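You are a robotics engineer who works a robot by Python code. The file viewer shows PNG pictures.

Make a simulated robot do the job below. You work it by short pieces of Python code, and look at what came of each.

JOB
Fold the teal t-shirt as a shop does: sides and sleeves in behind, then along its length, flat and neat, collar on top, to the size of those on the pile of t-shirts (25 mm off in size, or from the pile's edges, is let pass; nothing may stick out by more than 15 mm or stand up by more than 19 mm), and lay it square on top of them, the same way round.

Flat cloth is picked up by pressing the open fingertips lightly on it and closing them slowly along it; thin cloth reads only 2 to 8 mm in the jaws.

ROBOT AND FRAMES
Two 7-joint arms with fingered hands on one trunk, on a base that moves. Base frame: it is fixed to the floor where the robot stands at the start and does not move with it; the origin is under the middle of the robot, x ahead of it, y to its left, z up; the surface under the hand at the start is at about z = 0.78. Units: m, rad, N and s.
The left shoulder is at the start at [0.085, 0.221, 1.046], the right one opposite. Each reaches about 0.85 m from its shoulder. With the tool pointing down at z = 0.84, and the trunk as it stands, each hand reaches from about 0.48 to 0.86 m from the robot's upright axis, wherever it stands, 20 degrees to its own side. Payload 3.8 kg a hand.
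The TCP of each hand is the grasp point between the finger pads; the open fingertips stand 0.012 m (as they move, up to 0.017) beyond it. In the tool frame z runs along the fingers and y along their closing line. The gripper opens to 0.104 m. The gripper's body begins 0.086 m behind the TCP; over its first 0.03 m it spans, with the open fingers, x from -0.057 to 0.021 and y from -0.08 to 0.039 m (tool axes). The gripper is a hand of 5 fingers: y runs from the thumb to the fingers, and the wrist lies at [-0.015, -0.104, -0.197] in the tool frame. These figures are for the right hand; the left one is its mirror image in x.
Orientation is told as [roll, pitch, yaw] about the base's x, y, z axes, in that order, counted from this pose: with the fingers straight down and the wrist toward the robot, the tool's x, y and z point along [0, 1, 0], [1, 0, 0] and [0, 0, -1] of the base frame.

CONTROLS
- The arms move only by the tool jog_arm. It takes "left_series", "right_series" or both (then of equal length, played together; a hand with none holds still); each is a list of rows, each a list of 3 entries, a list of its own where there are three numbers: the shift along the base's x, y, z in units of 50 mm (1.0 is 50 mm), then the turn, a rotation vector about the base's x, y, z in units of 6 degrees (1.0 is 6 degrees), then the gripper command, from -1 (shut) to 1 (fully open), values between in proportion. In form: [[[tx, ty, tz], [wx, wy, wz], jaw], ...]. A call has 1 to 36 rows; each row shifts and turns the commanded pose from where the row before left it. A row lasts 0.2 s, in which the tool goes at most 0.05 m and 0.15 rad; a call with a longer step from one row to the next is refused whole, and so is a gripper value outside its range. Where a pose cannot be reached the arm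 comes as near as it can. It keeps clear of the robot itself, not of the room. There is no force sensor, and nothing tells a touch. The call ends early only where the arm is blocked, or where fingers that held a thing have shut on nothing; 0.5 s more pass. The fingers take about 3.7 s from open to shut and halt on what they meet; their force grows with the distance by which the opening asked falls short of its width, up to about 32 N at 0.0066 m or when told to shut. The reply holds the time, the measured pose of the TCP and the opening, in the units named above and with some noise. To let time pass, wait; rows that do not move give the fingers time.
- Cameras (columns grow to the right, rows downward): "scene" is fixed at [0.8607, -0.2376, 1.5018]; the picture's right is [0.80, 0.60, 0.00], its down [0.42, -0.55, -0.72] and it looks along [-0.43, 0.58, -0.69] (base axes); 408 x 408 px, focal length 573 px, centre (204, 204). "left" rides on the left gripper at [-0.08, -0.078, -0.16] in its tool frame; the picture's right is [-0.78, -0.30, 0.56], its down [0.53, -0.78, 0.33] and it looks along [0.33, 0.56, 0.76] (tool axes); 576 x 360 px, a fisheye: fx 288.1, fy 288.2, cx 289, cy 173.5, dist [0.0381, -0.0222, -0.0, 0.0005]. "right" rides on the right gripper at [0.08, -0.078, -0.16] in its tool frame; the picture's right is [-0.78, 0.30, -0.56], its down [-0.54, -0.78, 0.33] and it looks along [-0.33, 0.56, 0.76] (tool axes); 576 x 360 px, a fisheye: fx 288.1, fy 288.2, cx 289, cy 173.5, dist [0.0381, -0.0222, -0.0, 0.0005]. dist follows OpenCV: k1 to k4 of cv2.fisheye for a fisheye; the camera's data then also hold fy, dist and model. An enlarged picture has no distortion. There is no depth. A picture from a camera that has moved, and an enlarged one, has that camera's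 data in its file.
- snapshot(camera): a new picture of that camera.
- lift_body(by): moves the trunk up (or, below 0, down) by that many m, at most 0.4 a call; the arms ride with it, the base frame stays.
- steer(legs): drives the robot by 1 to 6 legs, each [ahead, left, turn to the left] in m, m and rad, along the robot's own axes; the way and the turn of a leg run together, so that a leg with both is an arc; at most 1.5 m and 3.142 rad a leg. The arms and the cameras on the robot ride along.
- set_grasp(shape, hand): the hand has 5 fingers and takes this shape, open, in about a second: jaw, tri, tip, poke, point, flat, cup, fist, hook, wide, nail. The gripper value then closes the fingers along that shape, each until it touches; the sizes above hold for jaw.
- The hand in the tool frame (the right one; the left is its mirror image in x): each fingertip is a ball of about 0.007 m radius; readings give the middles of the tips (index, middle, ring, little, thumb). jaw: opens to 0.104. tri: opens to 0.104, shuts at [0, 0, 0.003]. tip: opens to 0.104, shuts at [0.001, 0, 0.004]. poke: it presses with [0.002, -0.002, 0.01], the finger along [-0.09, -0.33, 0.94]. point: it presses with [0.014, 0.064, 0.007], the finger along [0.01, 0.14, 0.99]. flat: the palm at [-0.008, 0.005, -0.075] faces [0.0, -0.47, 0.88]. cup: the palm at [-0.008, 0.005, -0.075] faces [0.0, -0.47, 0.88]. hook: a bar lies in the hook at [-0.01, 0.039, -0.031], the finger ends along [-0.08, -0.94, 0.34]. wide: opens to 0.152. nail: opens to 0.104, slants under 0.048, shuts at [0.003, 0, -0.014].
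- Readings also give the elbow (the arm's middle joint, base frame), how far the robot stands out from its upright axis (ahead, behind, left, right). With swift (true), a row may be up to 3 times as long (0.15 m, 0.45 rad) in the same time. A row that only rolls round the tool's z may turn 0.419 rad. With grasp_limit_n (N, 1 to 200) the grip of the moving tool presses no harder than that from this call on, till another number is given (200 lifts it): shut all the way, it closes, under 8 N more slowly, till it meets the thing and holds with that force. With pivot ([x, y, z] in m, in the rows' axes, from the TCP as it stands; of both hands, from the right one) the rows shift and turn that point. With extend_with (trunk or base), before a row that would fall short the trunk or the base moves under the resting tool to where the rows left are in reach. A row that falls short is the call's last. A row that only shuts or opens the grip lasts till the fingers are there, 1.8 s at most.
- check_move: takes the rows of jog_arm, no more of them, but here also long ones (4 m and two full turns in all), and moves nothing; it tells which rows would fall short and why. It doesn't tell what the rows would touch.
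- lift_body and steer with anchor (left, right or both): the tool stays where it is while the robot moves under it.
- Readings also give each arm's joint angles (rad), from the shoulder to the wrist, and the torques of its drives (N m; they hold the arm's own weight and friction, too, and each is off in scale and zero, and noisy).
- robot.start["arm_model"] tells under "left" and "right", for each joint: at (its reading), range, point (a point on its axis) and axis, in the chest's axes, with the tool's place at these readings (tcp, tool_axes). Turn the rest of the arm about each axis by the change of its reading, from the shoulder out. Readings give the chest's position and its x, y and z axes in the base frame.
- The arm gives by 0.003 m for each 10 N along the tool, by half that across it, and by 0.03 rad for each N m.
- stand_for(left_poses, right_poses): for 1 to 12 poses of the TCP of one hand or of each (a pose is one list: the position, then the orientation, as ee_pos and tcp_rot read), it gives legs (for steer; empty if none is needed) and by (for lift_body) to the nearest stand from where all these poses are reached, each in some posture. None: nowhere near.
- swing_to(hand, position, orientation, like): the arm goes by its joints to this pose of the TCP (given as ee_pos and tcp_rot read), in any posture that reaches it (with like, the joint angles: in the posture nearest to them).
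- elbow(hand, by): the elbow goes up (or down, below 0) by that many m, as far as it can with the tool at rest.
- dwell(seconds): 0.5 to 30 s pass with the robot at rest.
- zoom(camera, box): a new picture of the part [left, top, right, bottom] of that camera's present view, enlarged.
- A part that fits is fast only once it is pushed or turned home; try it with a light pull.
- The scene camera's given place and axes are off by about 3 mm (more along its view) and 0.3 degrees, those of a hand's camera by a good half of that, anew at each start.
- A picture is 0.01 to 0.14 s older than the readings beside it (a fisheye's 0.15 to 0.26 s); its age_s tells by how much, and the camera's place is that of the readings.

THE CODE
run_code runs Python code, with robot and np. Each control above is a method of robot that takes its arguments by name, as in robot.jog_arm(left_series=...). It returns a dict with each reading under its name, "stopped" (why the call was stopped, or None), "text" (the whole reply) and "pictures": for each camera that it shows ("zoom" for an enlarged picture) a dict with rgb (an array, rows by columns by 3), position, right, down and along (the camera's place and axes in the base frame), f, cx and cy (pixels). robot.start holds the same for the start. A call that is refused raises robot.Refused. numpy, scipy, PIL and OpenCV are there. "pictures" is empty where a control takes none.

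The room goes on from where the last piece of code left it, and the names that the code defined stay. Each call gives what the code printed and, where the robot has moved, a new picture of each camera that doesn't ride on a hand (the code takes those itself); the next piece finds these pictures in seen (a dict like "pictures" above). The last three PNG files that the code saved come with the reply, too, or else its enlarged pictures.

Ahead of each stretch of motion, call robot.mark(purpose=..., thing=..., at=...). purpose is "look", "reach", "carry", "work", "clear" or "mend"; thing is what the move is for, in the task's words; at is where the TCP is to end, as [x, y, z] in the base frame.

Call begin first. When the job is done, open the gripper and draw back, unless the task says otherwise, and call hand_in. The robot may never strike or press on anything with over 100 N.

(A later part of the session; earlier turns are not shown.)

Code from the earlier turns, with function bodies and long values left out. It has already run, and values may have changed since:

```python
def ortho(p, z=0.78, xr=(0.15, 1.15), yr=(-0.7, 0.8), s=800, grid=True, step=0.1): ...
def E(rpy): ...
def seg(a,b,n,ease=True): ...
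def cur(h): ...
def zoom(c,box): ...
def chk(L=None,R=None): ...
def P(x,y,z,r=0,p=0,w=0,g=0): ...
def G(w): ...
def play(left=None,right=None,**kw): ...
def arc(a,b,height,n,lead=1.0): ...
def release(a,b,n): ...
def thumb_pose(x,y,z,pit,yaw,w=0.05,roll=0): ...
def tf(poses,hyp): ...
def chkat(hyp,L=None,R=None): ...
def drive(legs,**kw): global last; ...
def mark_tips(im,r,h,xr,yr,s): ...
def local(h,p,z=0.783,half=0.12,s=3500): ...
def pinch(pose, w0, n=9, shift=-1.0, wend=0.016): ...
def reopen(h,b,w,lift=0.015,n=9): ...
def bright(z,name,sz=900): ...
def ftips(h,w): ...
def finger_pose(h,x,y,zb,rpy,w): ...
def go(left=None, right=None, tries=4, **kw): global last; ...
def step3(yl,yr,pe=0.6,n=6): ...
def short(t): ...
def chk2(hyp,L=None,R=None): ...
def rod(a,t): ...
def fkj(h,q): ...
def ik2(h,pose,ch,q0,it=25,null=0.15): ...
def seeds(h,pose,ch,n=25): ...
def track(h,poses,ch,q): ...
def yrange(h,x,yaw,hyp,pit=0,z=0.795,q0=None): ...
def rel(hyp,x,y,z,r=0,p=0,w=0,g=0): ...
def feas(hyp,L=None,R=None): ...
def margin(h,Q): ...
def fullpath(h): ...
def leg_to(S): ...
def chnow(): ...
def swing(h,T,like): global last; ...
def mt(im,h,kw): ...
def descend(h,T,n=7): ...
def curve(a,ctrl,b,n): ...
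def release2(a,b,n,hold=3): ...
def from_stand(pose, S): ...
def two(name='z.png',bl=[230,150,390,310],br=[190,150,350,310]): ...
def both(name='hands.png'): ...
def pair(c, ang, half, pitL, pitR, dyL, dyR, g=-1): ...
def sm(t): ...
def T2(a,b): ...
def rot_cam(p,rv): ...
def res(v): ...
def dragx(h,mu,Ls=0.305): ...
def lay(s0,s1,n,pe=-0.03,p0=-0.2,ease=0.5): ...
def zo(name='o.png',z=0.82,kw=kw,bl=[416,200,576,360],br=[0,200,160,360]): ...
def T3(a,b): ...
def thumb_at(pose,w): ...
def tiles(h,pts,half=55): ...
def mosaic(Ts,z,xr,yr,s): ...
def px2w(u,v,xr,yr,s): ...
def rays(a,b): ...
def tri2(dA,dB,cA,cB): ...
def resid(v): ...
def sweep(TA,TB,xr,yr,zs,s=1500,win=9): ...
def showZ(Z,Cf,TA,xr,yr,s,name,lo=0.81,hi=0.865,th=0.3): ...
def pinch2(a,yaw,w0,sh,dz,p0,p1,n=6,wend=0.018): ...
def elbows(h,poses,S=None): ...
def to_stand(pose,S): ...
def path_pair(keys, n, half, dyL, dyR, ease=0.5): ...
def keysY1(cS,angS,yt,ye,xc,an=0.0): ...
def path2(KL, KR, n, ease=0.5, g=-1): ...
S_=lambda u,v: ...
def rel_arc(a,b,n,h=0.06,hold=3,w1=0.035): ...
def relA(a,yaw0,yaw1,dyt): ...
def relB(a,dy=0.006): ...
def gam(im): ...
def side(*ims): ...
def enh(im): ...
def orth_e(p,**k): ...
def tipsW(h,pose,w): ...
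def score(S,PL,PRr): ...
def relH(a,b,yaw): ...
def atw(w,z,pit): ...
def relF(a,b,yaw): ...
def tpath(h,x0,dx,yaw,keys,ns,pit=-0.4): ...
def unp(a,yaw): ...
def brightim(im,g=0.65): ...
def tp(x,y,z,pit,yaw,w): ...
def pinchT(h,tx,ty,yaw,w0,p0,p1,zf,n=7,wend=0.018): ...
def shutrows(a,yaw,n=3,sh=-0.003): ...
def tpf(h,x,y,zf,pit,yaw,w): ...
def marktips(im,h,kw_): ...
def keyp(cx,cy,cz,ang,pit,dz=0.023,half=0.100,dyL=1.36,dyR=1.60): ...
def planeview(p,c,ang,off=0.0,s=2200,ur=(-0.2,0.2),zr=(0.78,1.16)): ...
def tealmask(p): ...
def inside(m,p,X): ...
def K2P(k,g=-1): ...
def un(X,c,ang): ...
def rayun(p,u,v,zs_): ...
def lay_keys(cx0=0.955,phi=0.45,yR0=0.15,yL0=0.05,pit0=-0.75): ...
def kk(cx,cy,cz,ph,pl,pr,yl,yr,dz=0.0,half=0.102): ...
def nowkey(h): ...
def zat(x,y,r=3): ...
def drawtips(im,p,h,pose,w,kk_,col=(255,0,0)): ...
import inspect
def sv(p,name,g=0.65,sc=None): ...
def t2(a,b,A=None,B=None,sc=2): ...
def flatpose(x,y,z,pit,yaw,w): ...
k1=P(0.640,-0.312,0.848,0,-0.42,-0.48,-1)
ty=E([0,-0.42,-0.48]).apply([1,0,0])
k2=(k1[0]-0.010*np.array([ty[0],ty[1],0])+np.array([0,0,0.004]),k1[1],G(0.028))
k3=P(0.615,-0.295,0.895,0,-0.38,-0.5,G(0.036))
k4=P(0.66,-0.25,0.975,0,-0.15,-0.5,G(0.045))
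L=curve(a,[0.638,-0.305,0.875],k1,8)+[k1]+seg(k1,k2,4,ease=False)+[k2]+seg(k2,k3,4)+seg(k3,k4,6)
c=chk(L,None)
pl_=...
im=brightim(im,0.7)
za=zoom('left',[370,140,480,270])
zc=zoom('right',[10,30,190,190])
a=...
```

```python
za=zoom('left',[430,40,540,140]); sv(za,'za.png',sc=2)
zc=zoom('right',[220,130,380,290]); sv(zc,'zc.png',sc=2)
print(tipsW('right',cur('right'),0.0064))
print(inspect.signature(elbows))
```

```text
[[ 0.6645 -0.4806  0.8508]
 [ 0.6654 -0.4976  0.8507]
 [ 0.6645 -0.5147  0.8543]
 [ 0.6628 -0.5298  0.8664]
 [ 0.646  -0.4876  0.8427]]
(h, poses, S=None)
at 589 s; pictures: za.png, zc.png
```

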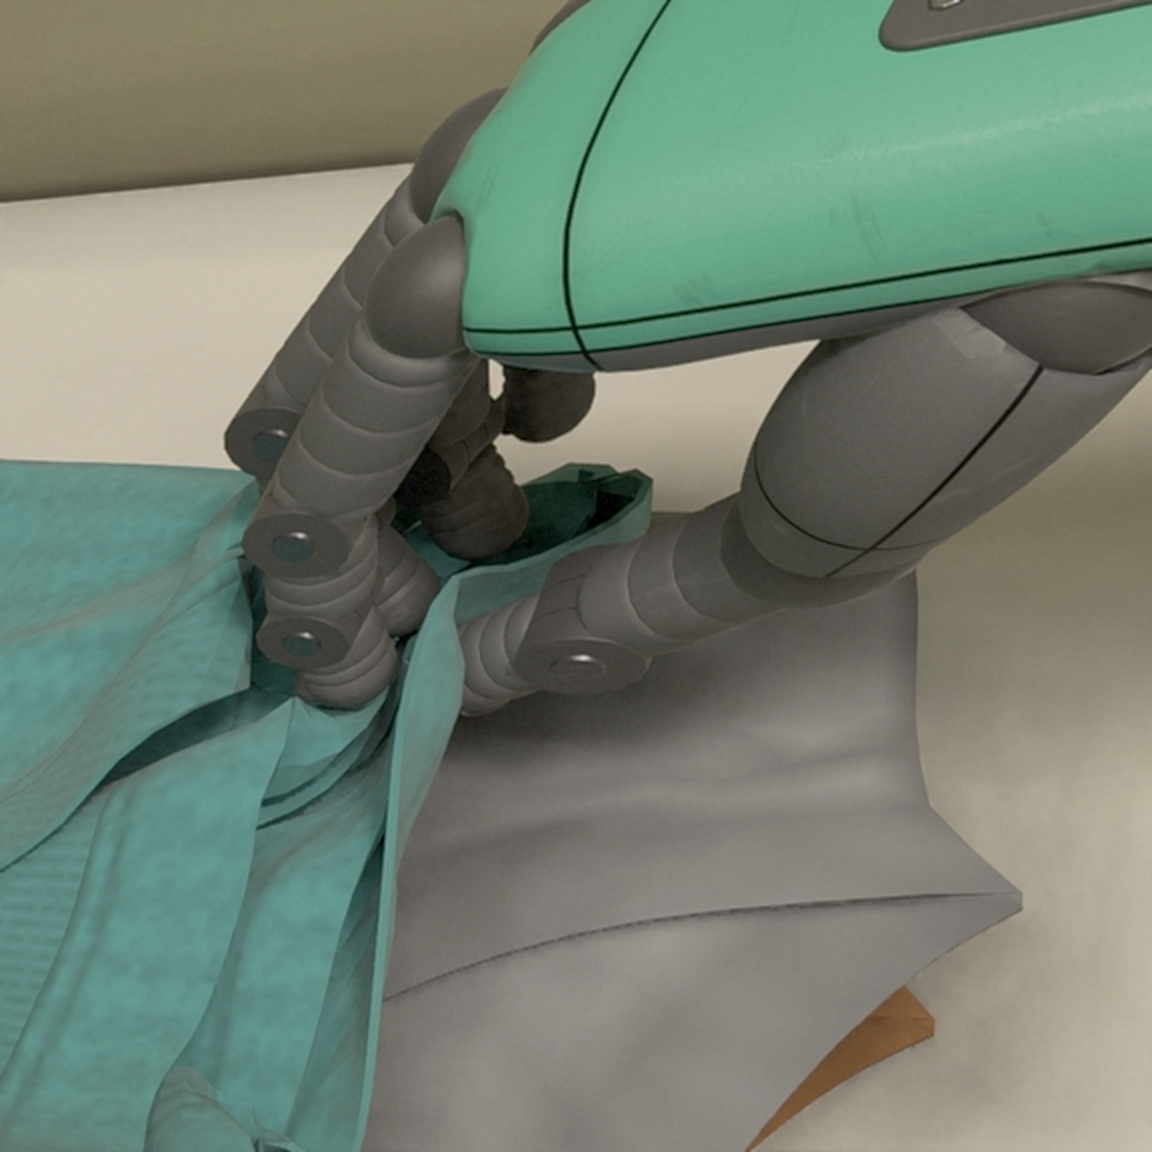

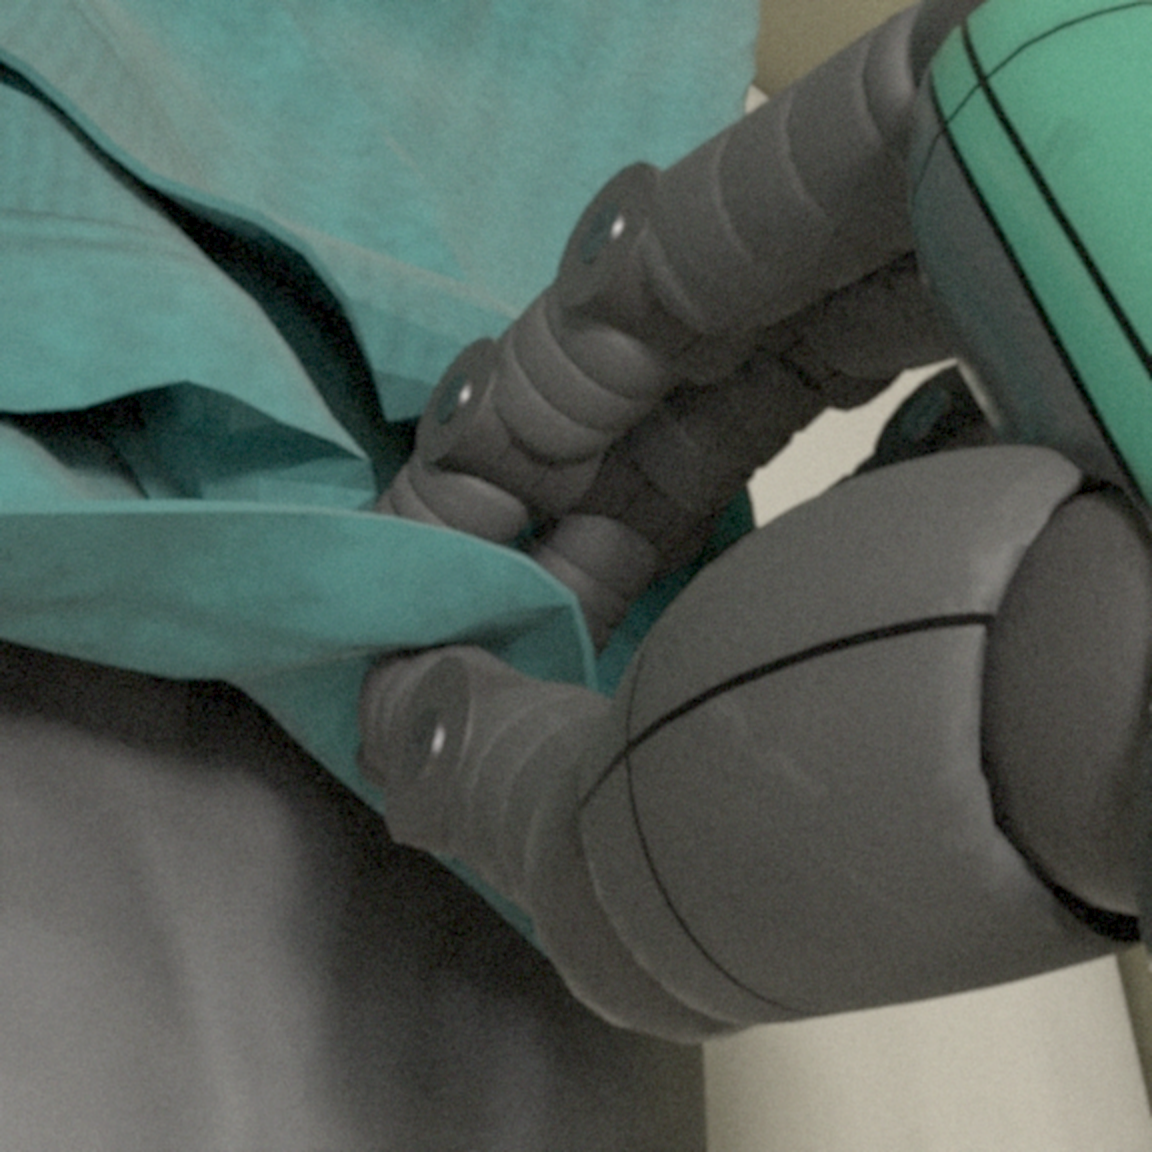

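```python
def idxpose(h,x,y,z,pit,yaw,w,roll=0,which=0):
    k=P(0,0,0,roll,pit,yaw,G(w)); t=tipsW(h,k,w)[which]
    return (np.array([x,y,z])-t,k[1],G(w))
a=cur('right'); a=(a[0],a[1],-1)
k0=(a[0]+np.array([0,0,-0.005]),a[1],-1)
k1=idxpose('right',0.6645,-0.4806,0.845,-0.30,0.05,0.026)
k2=idxpose('right',0.650,-0.481,0.840,-0.12,0.05,0.03)
k3=idxpose('right',0.612,-0.482,0.834,-0.08,0.05,0.03)
k4=idxpose('right',0.600,-0.485,0.875,-0.08,0.05,0.036)
k5=P(0.64,-0.51,0.95,0,-0.15,0.1,G(0.04))
for k,w in ((k1,0.026),(k2,0.03),(k3,0.03)): print(np.round(tipsW('right',k,w),3).tolist())
R=seg(a,k0,2)+seg(k0,k1,4,ease=False)+seg(k1,k2,3,ease=False)+seg(k2,k3,4,ease=False)+[k3]+seg(k3,k4,3)+seg(k4,k5,5)
print(chk(None,R))
print(elbows('right',[k1,k2,k3,k4,k5]))
```

```text
[[0.664, -0.481, 0.845], [0.665, -0.498, 0.845], [0.665, -0.515, 0.849], [0.665, -0.53, 0.861], [0.626, -0.489, 0.834]]
[[0.65, -0.481, 0.84], [0.651, -0.498, 0.84], [0.651, -0.515, 0.844], [0.654, -0.53, 0.856], [0.607, -0.489, 0.836]]
[[0.612, -0.482, 0.834], [0.613, -0.499, 0.834], [0.613, -0.516, 0.838], [0.616, -0.531, 0.85], [0.568, -0.49, 0.831]]
every row is in reach
[([0.18, -0.61, 1.04], np.float64(0.0)), ([0.19, -0.61, 1.04], np.float64(0.0)), ([0.16, -0.6, 1.04], np.float64(0.0)), ([0.14, -0.6, 1.04], np.float64(0.0)), ([0.2, -0.61, 1.05], np.float64(0.0))]
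at 589 s; pictures: scene
```

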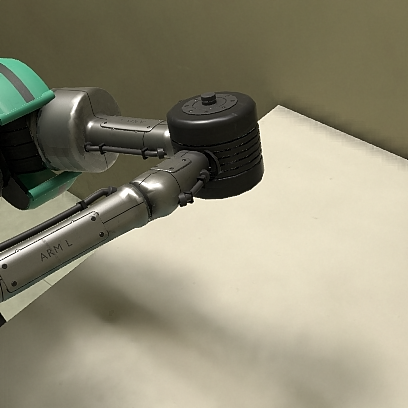

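```python
robot.mark(purpose='clear',thing="teal t-shirt: let go of the far shoulder, wiping its edge flat",at=[0.64,-0.51,0.95])
r=go(None,R)
pl_,pr_=both('s6.png')
im=ortho(pl_,z=0.84,xr=(0.54,1.0),yr=(-0.6,-0.2),s=2400,step=0.05); im=brightim(im,0.7); im.save('o1.png')
za=zoom('left',[380,50,550,220]); sv(za,'za.png',sc=2)
```

```text
t 594.5 stopped None
left [0.6606, -0.2485, 0.9741] [0.002, -0.152, -0.504] w 0.0444 elb [0.582, 0.1562, 1.126] cmd [ 0.66  -0.25   0.975]
right [0.6404, -0.5088, 0.9495] [-0.003, -0.152, 0.101] w 0.0404 elb [0.198, -0.6119, 1.051] cmd [ 0.64 -0.51  0.95]
base [0.1851, -0.0913, -0.149] chest [0.2314, -0.0969, 1.0566] [-0.138, 0.319]
at 595 s; pictures: scene, s6.png, o1.png, za.png
```

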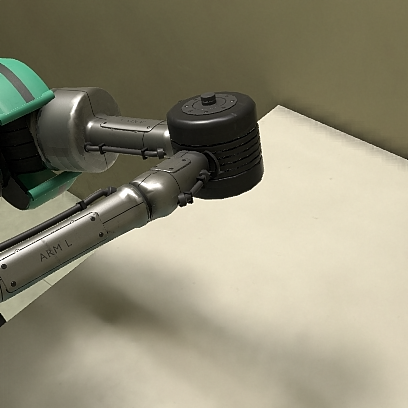

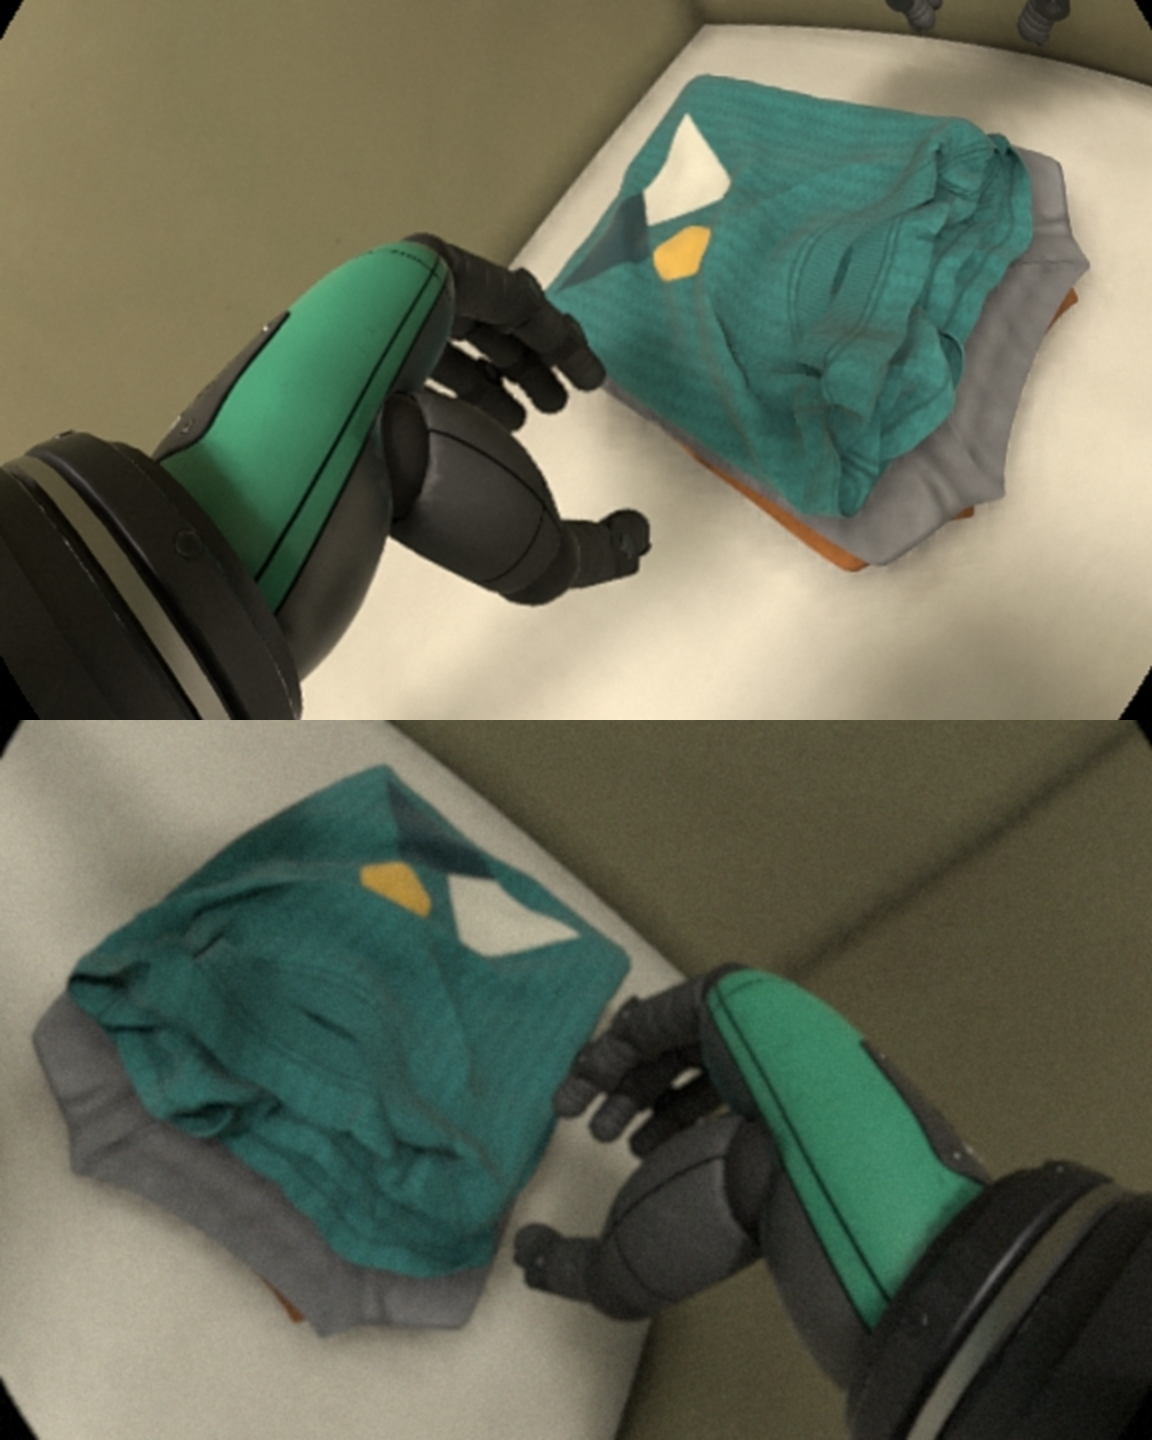

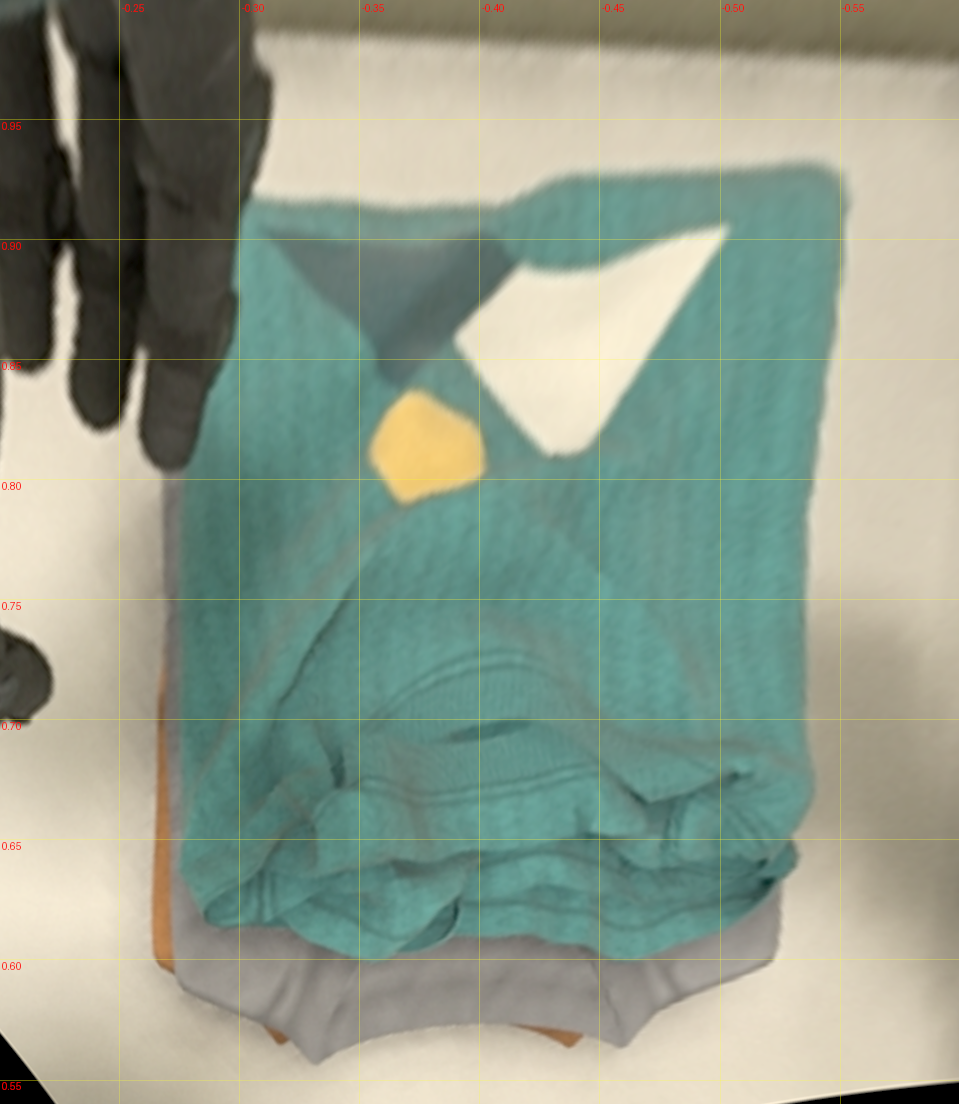

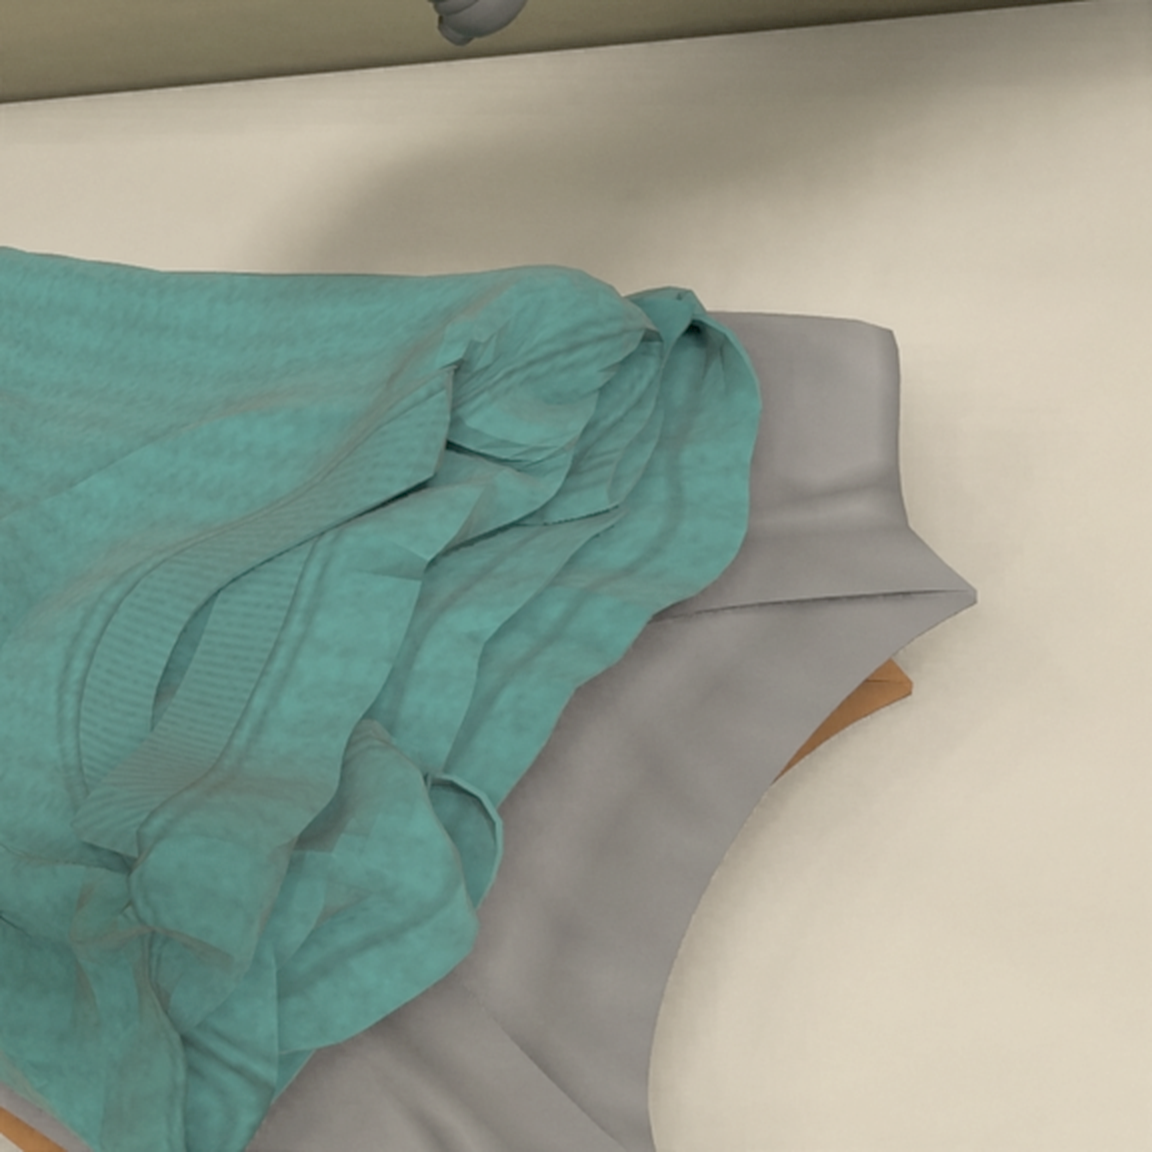

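```python
za=zoom('left',[435,50,525,140]); sv(za,'za.png',sc=2)
zc=zoom('right',[150,170,270,290]); sv(zc,'zc.png',sc=2)
zd=zoom('right',[30,90,170,230]); sv(zd,'zd.png',sc=2)
```

```text
at 595 s; pictures: za.png, zc.png, zd.png
```

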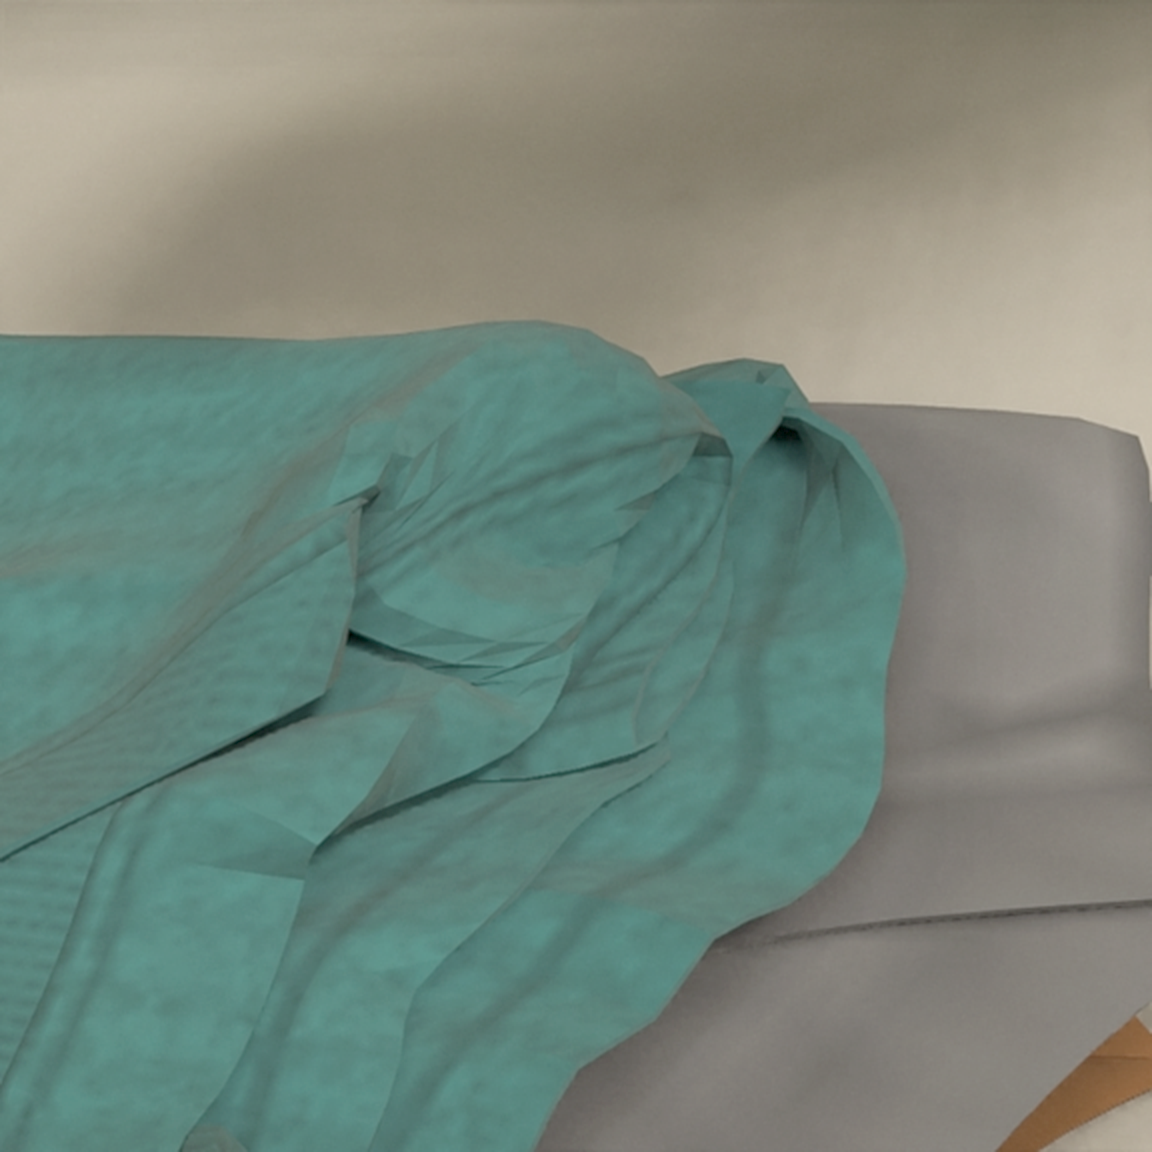

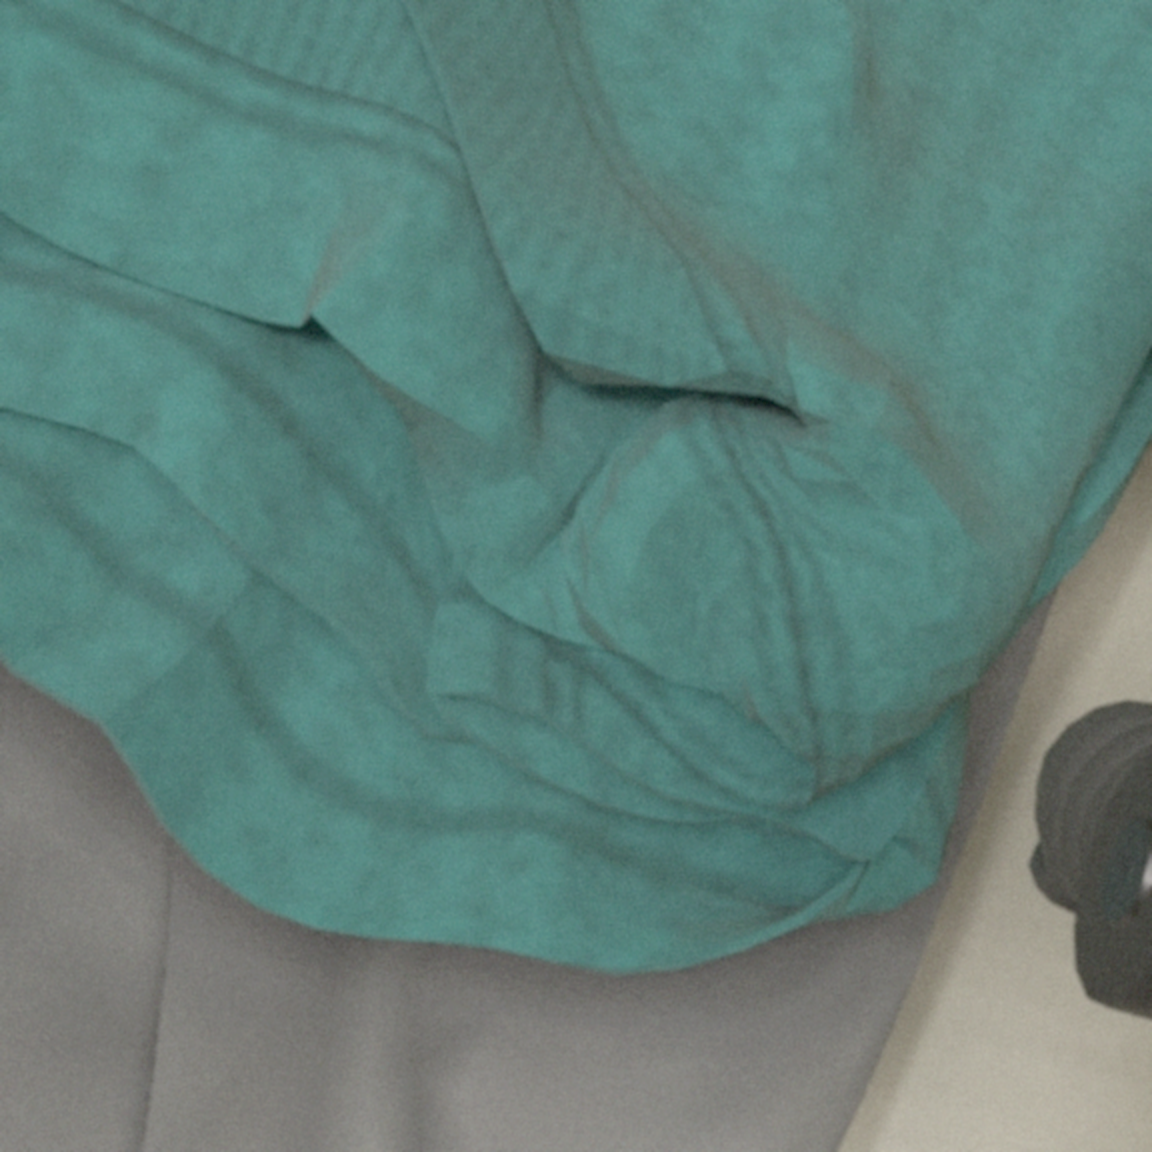

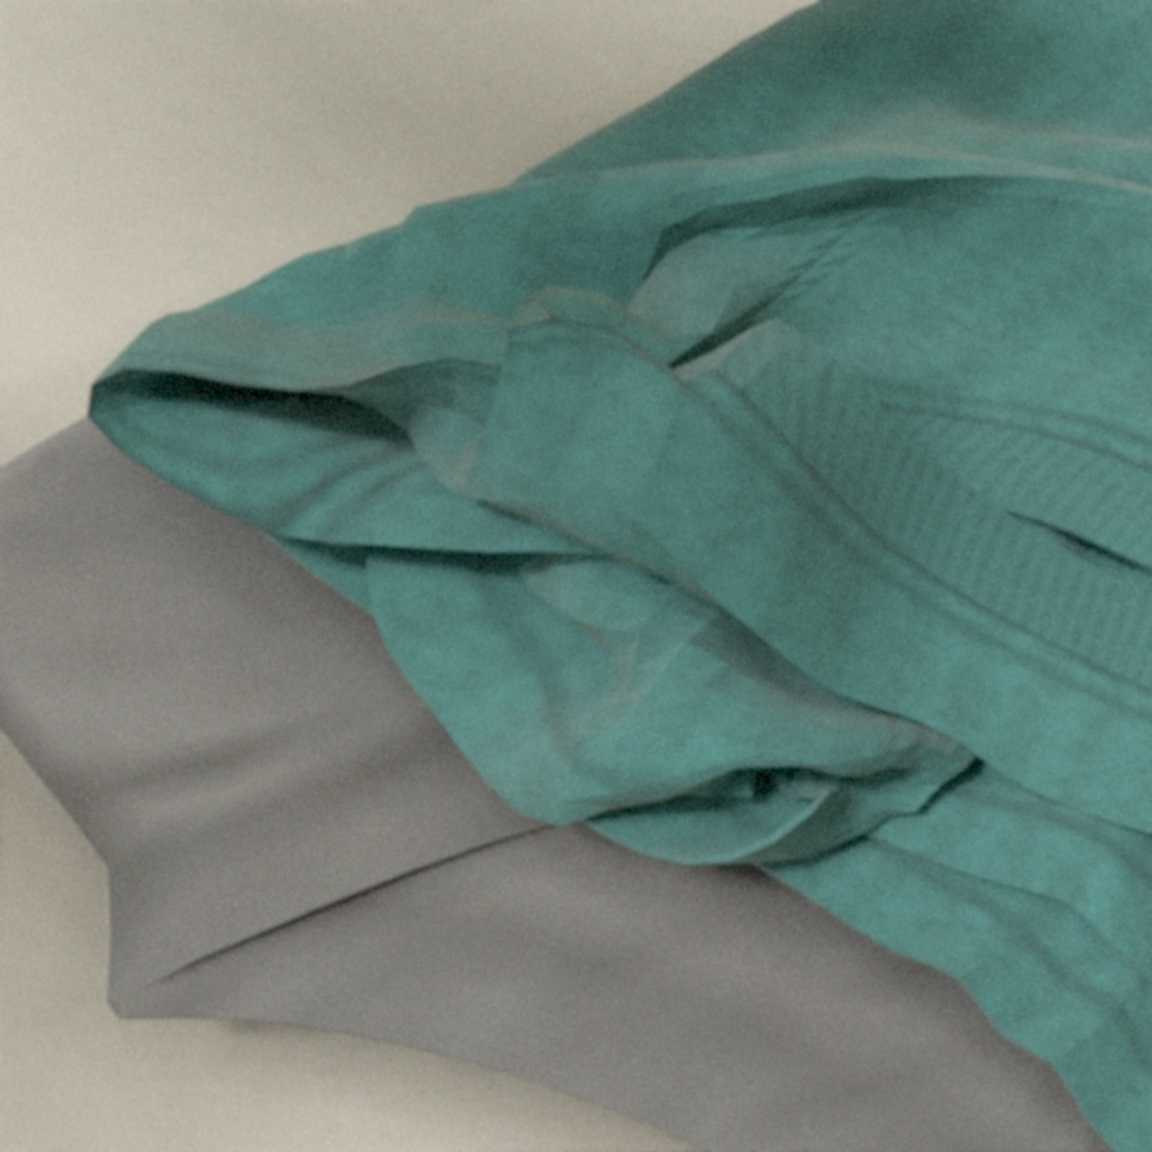

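```python
import itertools
ptsg=[(x,y,0.84) for x in (0.63,0.71,0.79,0.87) for y in (-0.30,-0.37,-0.44,-0.51)]
TA=tiles('left',ptsg); TB=tiles('right',ptsg)
xr=(0.57,0.95); yr=(-0.57,-0.25)
out=sweep(TA,TB,xr,yr,np.arange(0.81,0.89,0.002),s=1500,win=11)
print(type(out),len(out))
Z,Cf=out[0],out[1]
showZ(Z,Cf,TA,xr,yr,1500,'hz.png',lo=0.81,hi=0.88)
```

```text
<class 'tuple'> 3
at 595 s; pictures: hz.png
```

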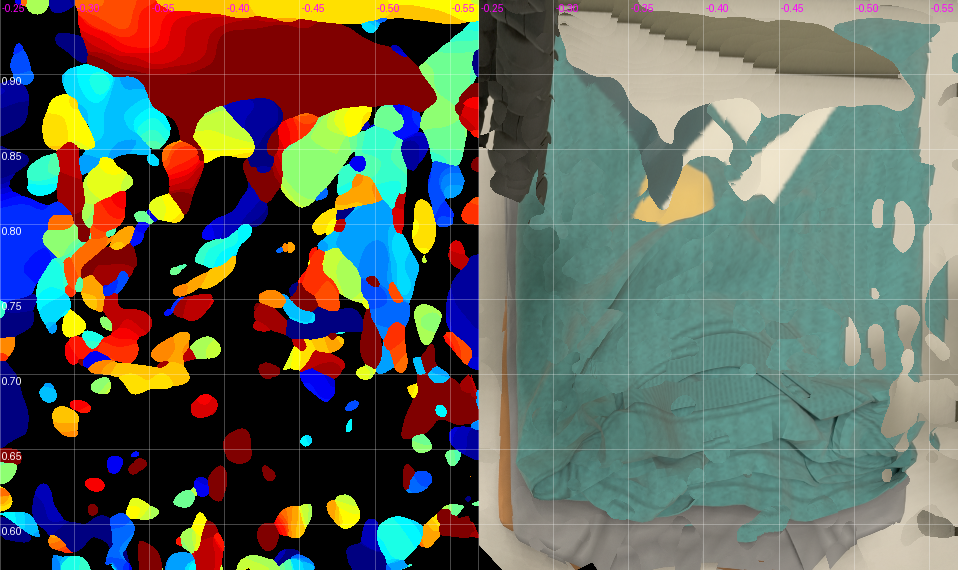

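```python
za=zoom('left',[360,130,480,270]); sv(za,'za.png',sc=2)
```

```text
at 595 s; pictures: za.png
```

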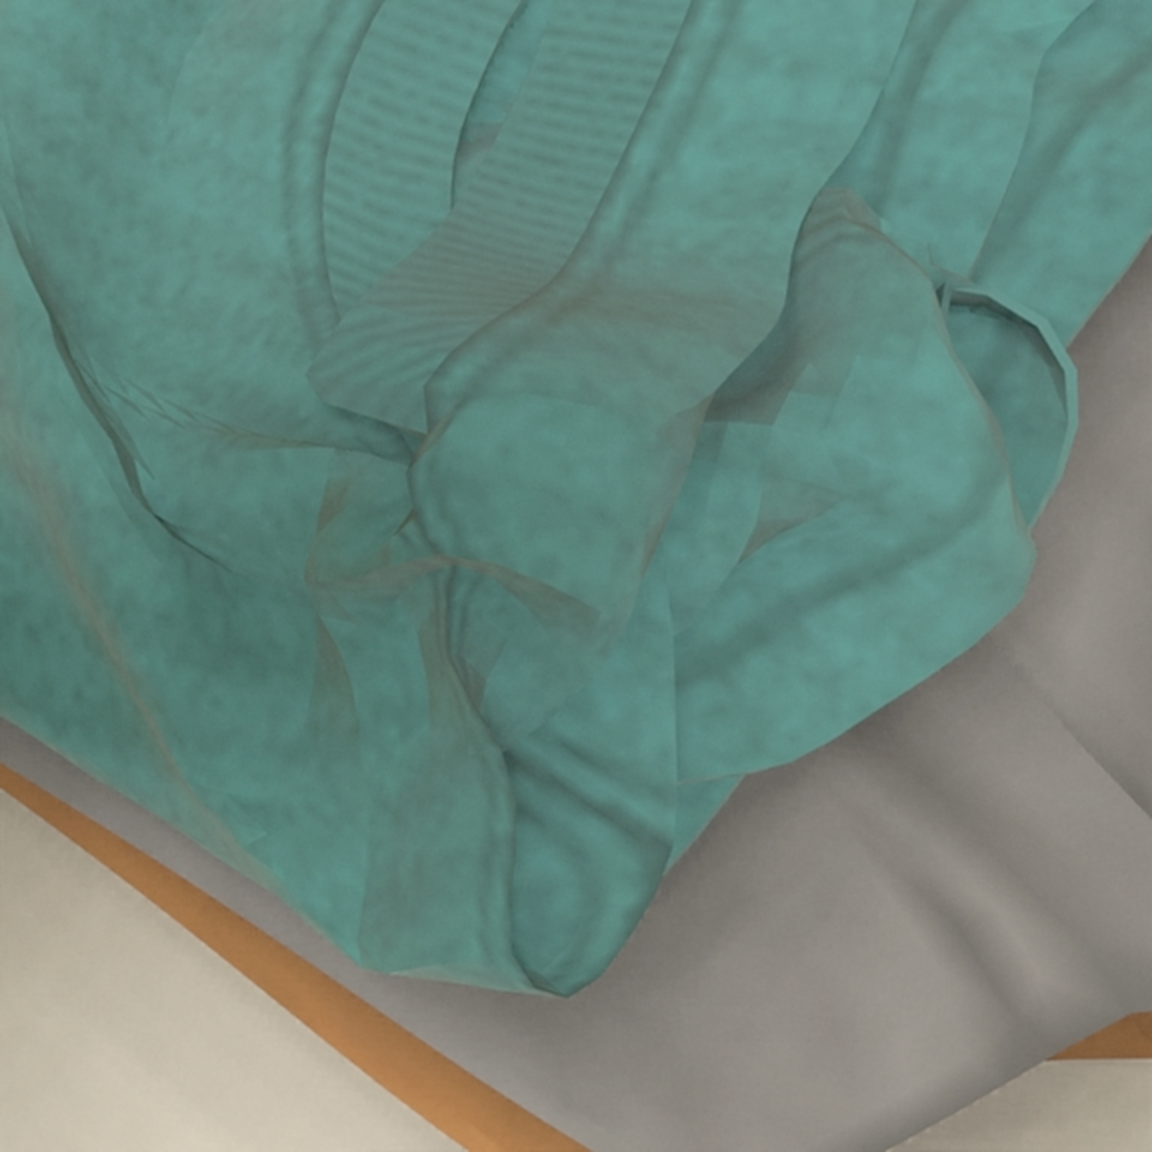

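```python
for nm,a,b in [('collar tip',(778,320),(310,378)),('rib end',(680,372),(425,430)),('peak',(590,300),(412,490)),('k',(515,330),(445,565)),('hinge',(465,490),(610,640)),('hinge2',(700,600),(690,410)),('crease far',(845,245),(110,395)),('crease near',(675,362),(405,440)),('ridge kink',(660,240),(160,520)),('ridge2',(415,210),(305,580)),('loop',(92,400),(565,995)),('slit',(1010,515),(452,205)),('hemtip',(560,825),(1035,560)),('hem inner',(975,758),(840,188)),('pile tip',(112,1015),None)]:
    if b: print(nm,t2(a,b,zd,za))
```

```text
collar tip (array([ 0.6846, -0.3401,  0.8632]), [0.0044, 0.0044])
rib end (array([ 0.665 , -0.3395,  0.8646]), [0.0041, 0.0041])
peak (array([ 0.6579, -0.329 ,  0.8758]), [0.0056, 0.0056])
k (array([ 0.6519, -0.3236,  0.8678]), [0.0051, 0.0051])
hinge (array([ 0.638 , -0.329 ,  0.8448]), [0.0044, 0.0044])
hinge2 (array([ 0.6453, -0.3623,  0.8439]), [0.0033, 0.0033])
crease far (array([ 0.7201, -0.328 ,  0.8471]), [0.0033, 0.0033])
crease near (array([ 0.6669, -0.3373,  0.8635]), [0.0039, 0.0039])
ridge kink (array([ 0.6955, -0.3129,  0.8508]), [0.0016, 0.0016])
ridge2 (array([ 0.655, -0.31 ,  0.882]), [0.0013, 0.0013])
loop (array([ 0.6231, -0.2871,  0.8341]), [0.0054, 0.0054])
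slit (array([ 0.6974, -0.3825,  0.836 ]), [0.0046, 0.0046])
hemtip (array([ 0.6105, -0.3689,  0.8194]), [0.005, 0.005])
hem inner (array([ 0.6549, -0.4084,  0.8259]), [0.0053, 0.0053])
at 595 s; pictures: none, as the robot has not moved
```

```python
aL=cur('left'); aR=cur('right')
kL=P(0.755,-0.175,0.945,0,-0.2,-1.0,G(0.045))
kR=P(0.668,-0.339,0.885,0,-0.02,0.1,G(0.05))
L=seg(aL,kL,8); L=L+[kL]*3
R=curve(aR,[0.665,-0.36,0.95],kR,11)
print(chk(L,R))
k2=P(0.667,-0.339,0.861,0,0.02,0.1,G(0.05)); k3=P(0.596,-0.312,0.85,0,-0.5,0.1,-1)
print(chk(L+[kL]*12,R+seg(kR,k2,3)+seg(k2,k3,9)))
print(tipsW('right',k2,0.05))
```

```text
every row is in reach
right hand would fall short: row 19, 20, 21, 22, 23 (row 19: joint 4 at its end (1 is at the shoulder); short by 0.005 m and 0.035 rad; the last pose is in reach with the trunk moved by 0.1 m; with extend_with the robot looks for a place from which the rows are in reach)
[[ 0.6982 -0.3298  0.8564]
 [ 0.6999 -0.3468  0.8564]
 [ 0.7016 -0.3637  0.8604]
 [ 0.7063 -0.3783  0.8723]
 [ 0.6351 -0.3422  0.8586]]
at 595 s; pictures: scene
```

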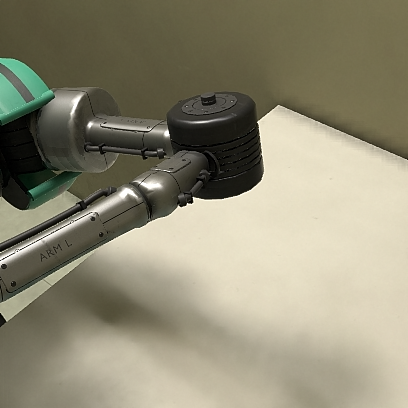

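```python
for pit,yaw in [(-0.2,0.1),(-0.05,0.1),(0.05,0.0),(-0.1,0.3)]:
    k3=P(0.60,-0.312,0.85,0,pit,yaw,-1); k4=P(0.555,-0.305,0.835,0,min(pit+0.1,0.05),yaw,-0.5)
    print(pit,yaw,chk(L+[kL]*16,R+seg(kR,k2,3)+seg(k2,k3,9)+seg(k3,k4,4))[:200])
```

```text
-0.2 0.1 right hand would fall short: row 21, 22, 23, 24, 25, 26, 27 (row 21: joint 4 at its end (1 is at the shoulder); short by 0.005 m and 0.017 rad; the last pose is in reach with the trunk moved by 0.1 m;
-0.05 0.1 right hand would fall short: row 24, 25, 26, 27 (row 24: joint 4 at its end (1 is at the shoulder); short by 0.005 m and 0.0 rad; the last pose is in reach with the trunk moved by 0.05 m; with extend_
0.05 0.0 right hand would fall short: row 25, 26, 27 (row 25: joint 4 at its end (1 is at the shoulder); short by 0.004 m and 0.0 rad; the last pose is in reach with the trunk moved by 0.05 m; with extend_with
-0.1 0.3 right hand would fall short: row 25, 26, 27 (row 25: joint 4 at its end (1 is at the shoulder); short by 0.016 m and 0.035 rad; the last pose is in reach with the trunk moved by 0.05 m; with extend_wi
at 595 s; pictures: scene
```

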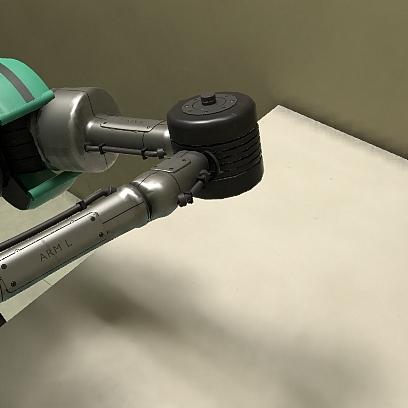

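```python
aL=cur('left'); aR=cur('right')
kR=P(0.715,-0.525,0.945,0,-0.15,0.3,G(0.045))
kL=P(0.668,-0.336,0.887,0,-0.02,-0.2,G(0.05))
R=seg(aR,kR,6); R=R+[kR]*4
L=curve(aL,[0.667,-0.325,0.96],kL,10)
k2=P(0.668,-0.336,0.861,0,0.02,-0.2,G(0.05)); k3=P(0.596,-0.308,0.85,0,-0.3,-0.3,-1);k4=P(0.55,-0.30,0.835,0,-0.05,-0.3,-0.5)
print(chk(L+seg(kL,k2,3)+seg(k2,k3,9)+seg(k3,k4,4),R+[kR]*16))
print(elbows('right',[kR])); print(tipsW('left',k2,0.05))
```

```text
every row is in reach
[([0.27, -0.61, 1.06], np.float64(0.0))]
[[ 0.6981 -0.3482  0.8564]
 [ 0.7015 -0.3316  0.8564]
 [ 0.7049 -0.3149  0.8604]
 [ 0.7111 -0.3009  0.8723]
 [ 0.6366 -0.3296  0.8586]]
at 595 s; pictures: scene
```

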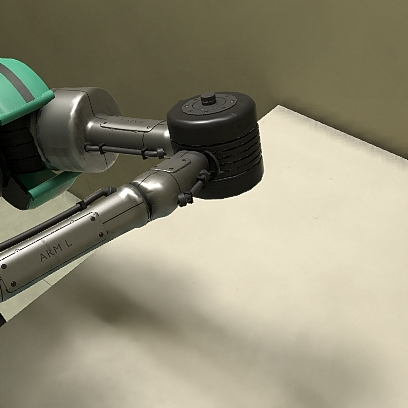

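```python
robot.mark(purpose='reach',thing="teal t-shirt: folded-back left collar tip",at=[0.668,-0.336,0.861])
r=go(L,R)
pl_,pr_=both('s7.png')
za=zoom('left',[250,150,400,310]); sv(za,'za.png',sc=2)
```

```text
t 596.9 stopped None
left [0.6688, -0.3338, 0.8862] [0.003, -0.021, -0.204] w 0.0496 elb [0.5789, 0.0312, 1.0942] cmd [ 0.668 -0.336  0.887]
right [0.715, -0.5234, 0.9435] [-0.002, -0.147, 0.298] w 0.0444 elb [0.272, -0.6119, 1.061] cmd [ 0.715 -0.525  0.945]
base [0.1851, -0.0913, -0.149] chest [0.2311, -0.0973, 1.0577] [-0.138, 0.319]
at 597 s; pictures: scene, s7.png, za.png
```

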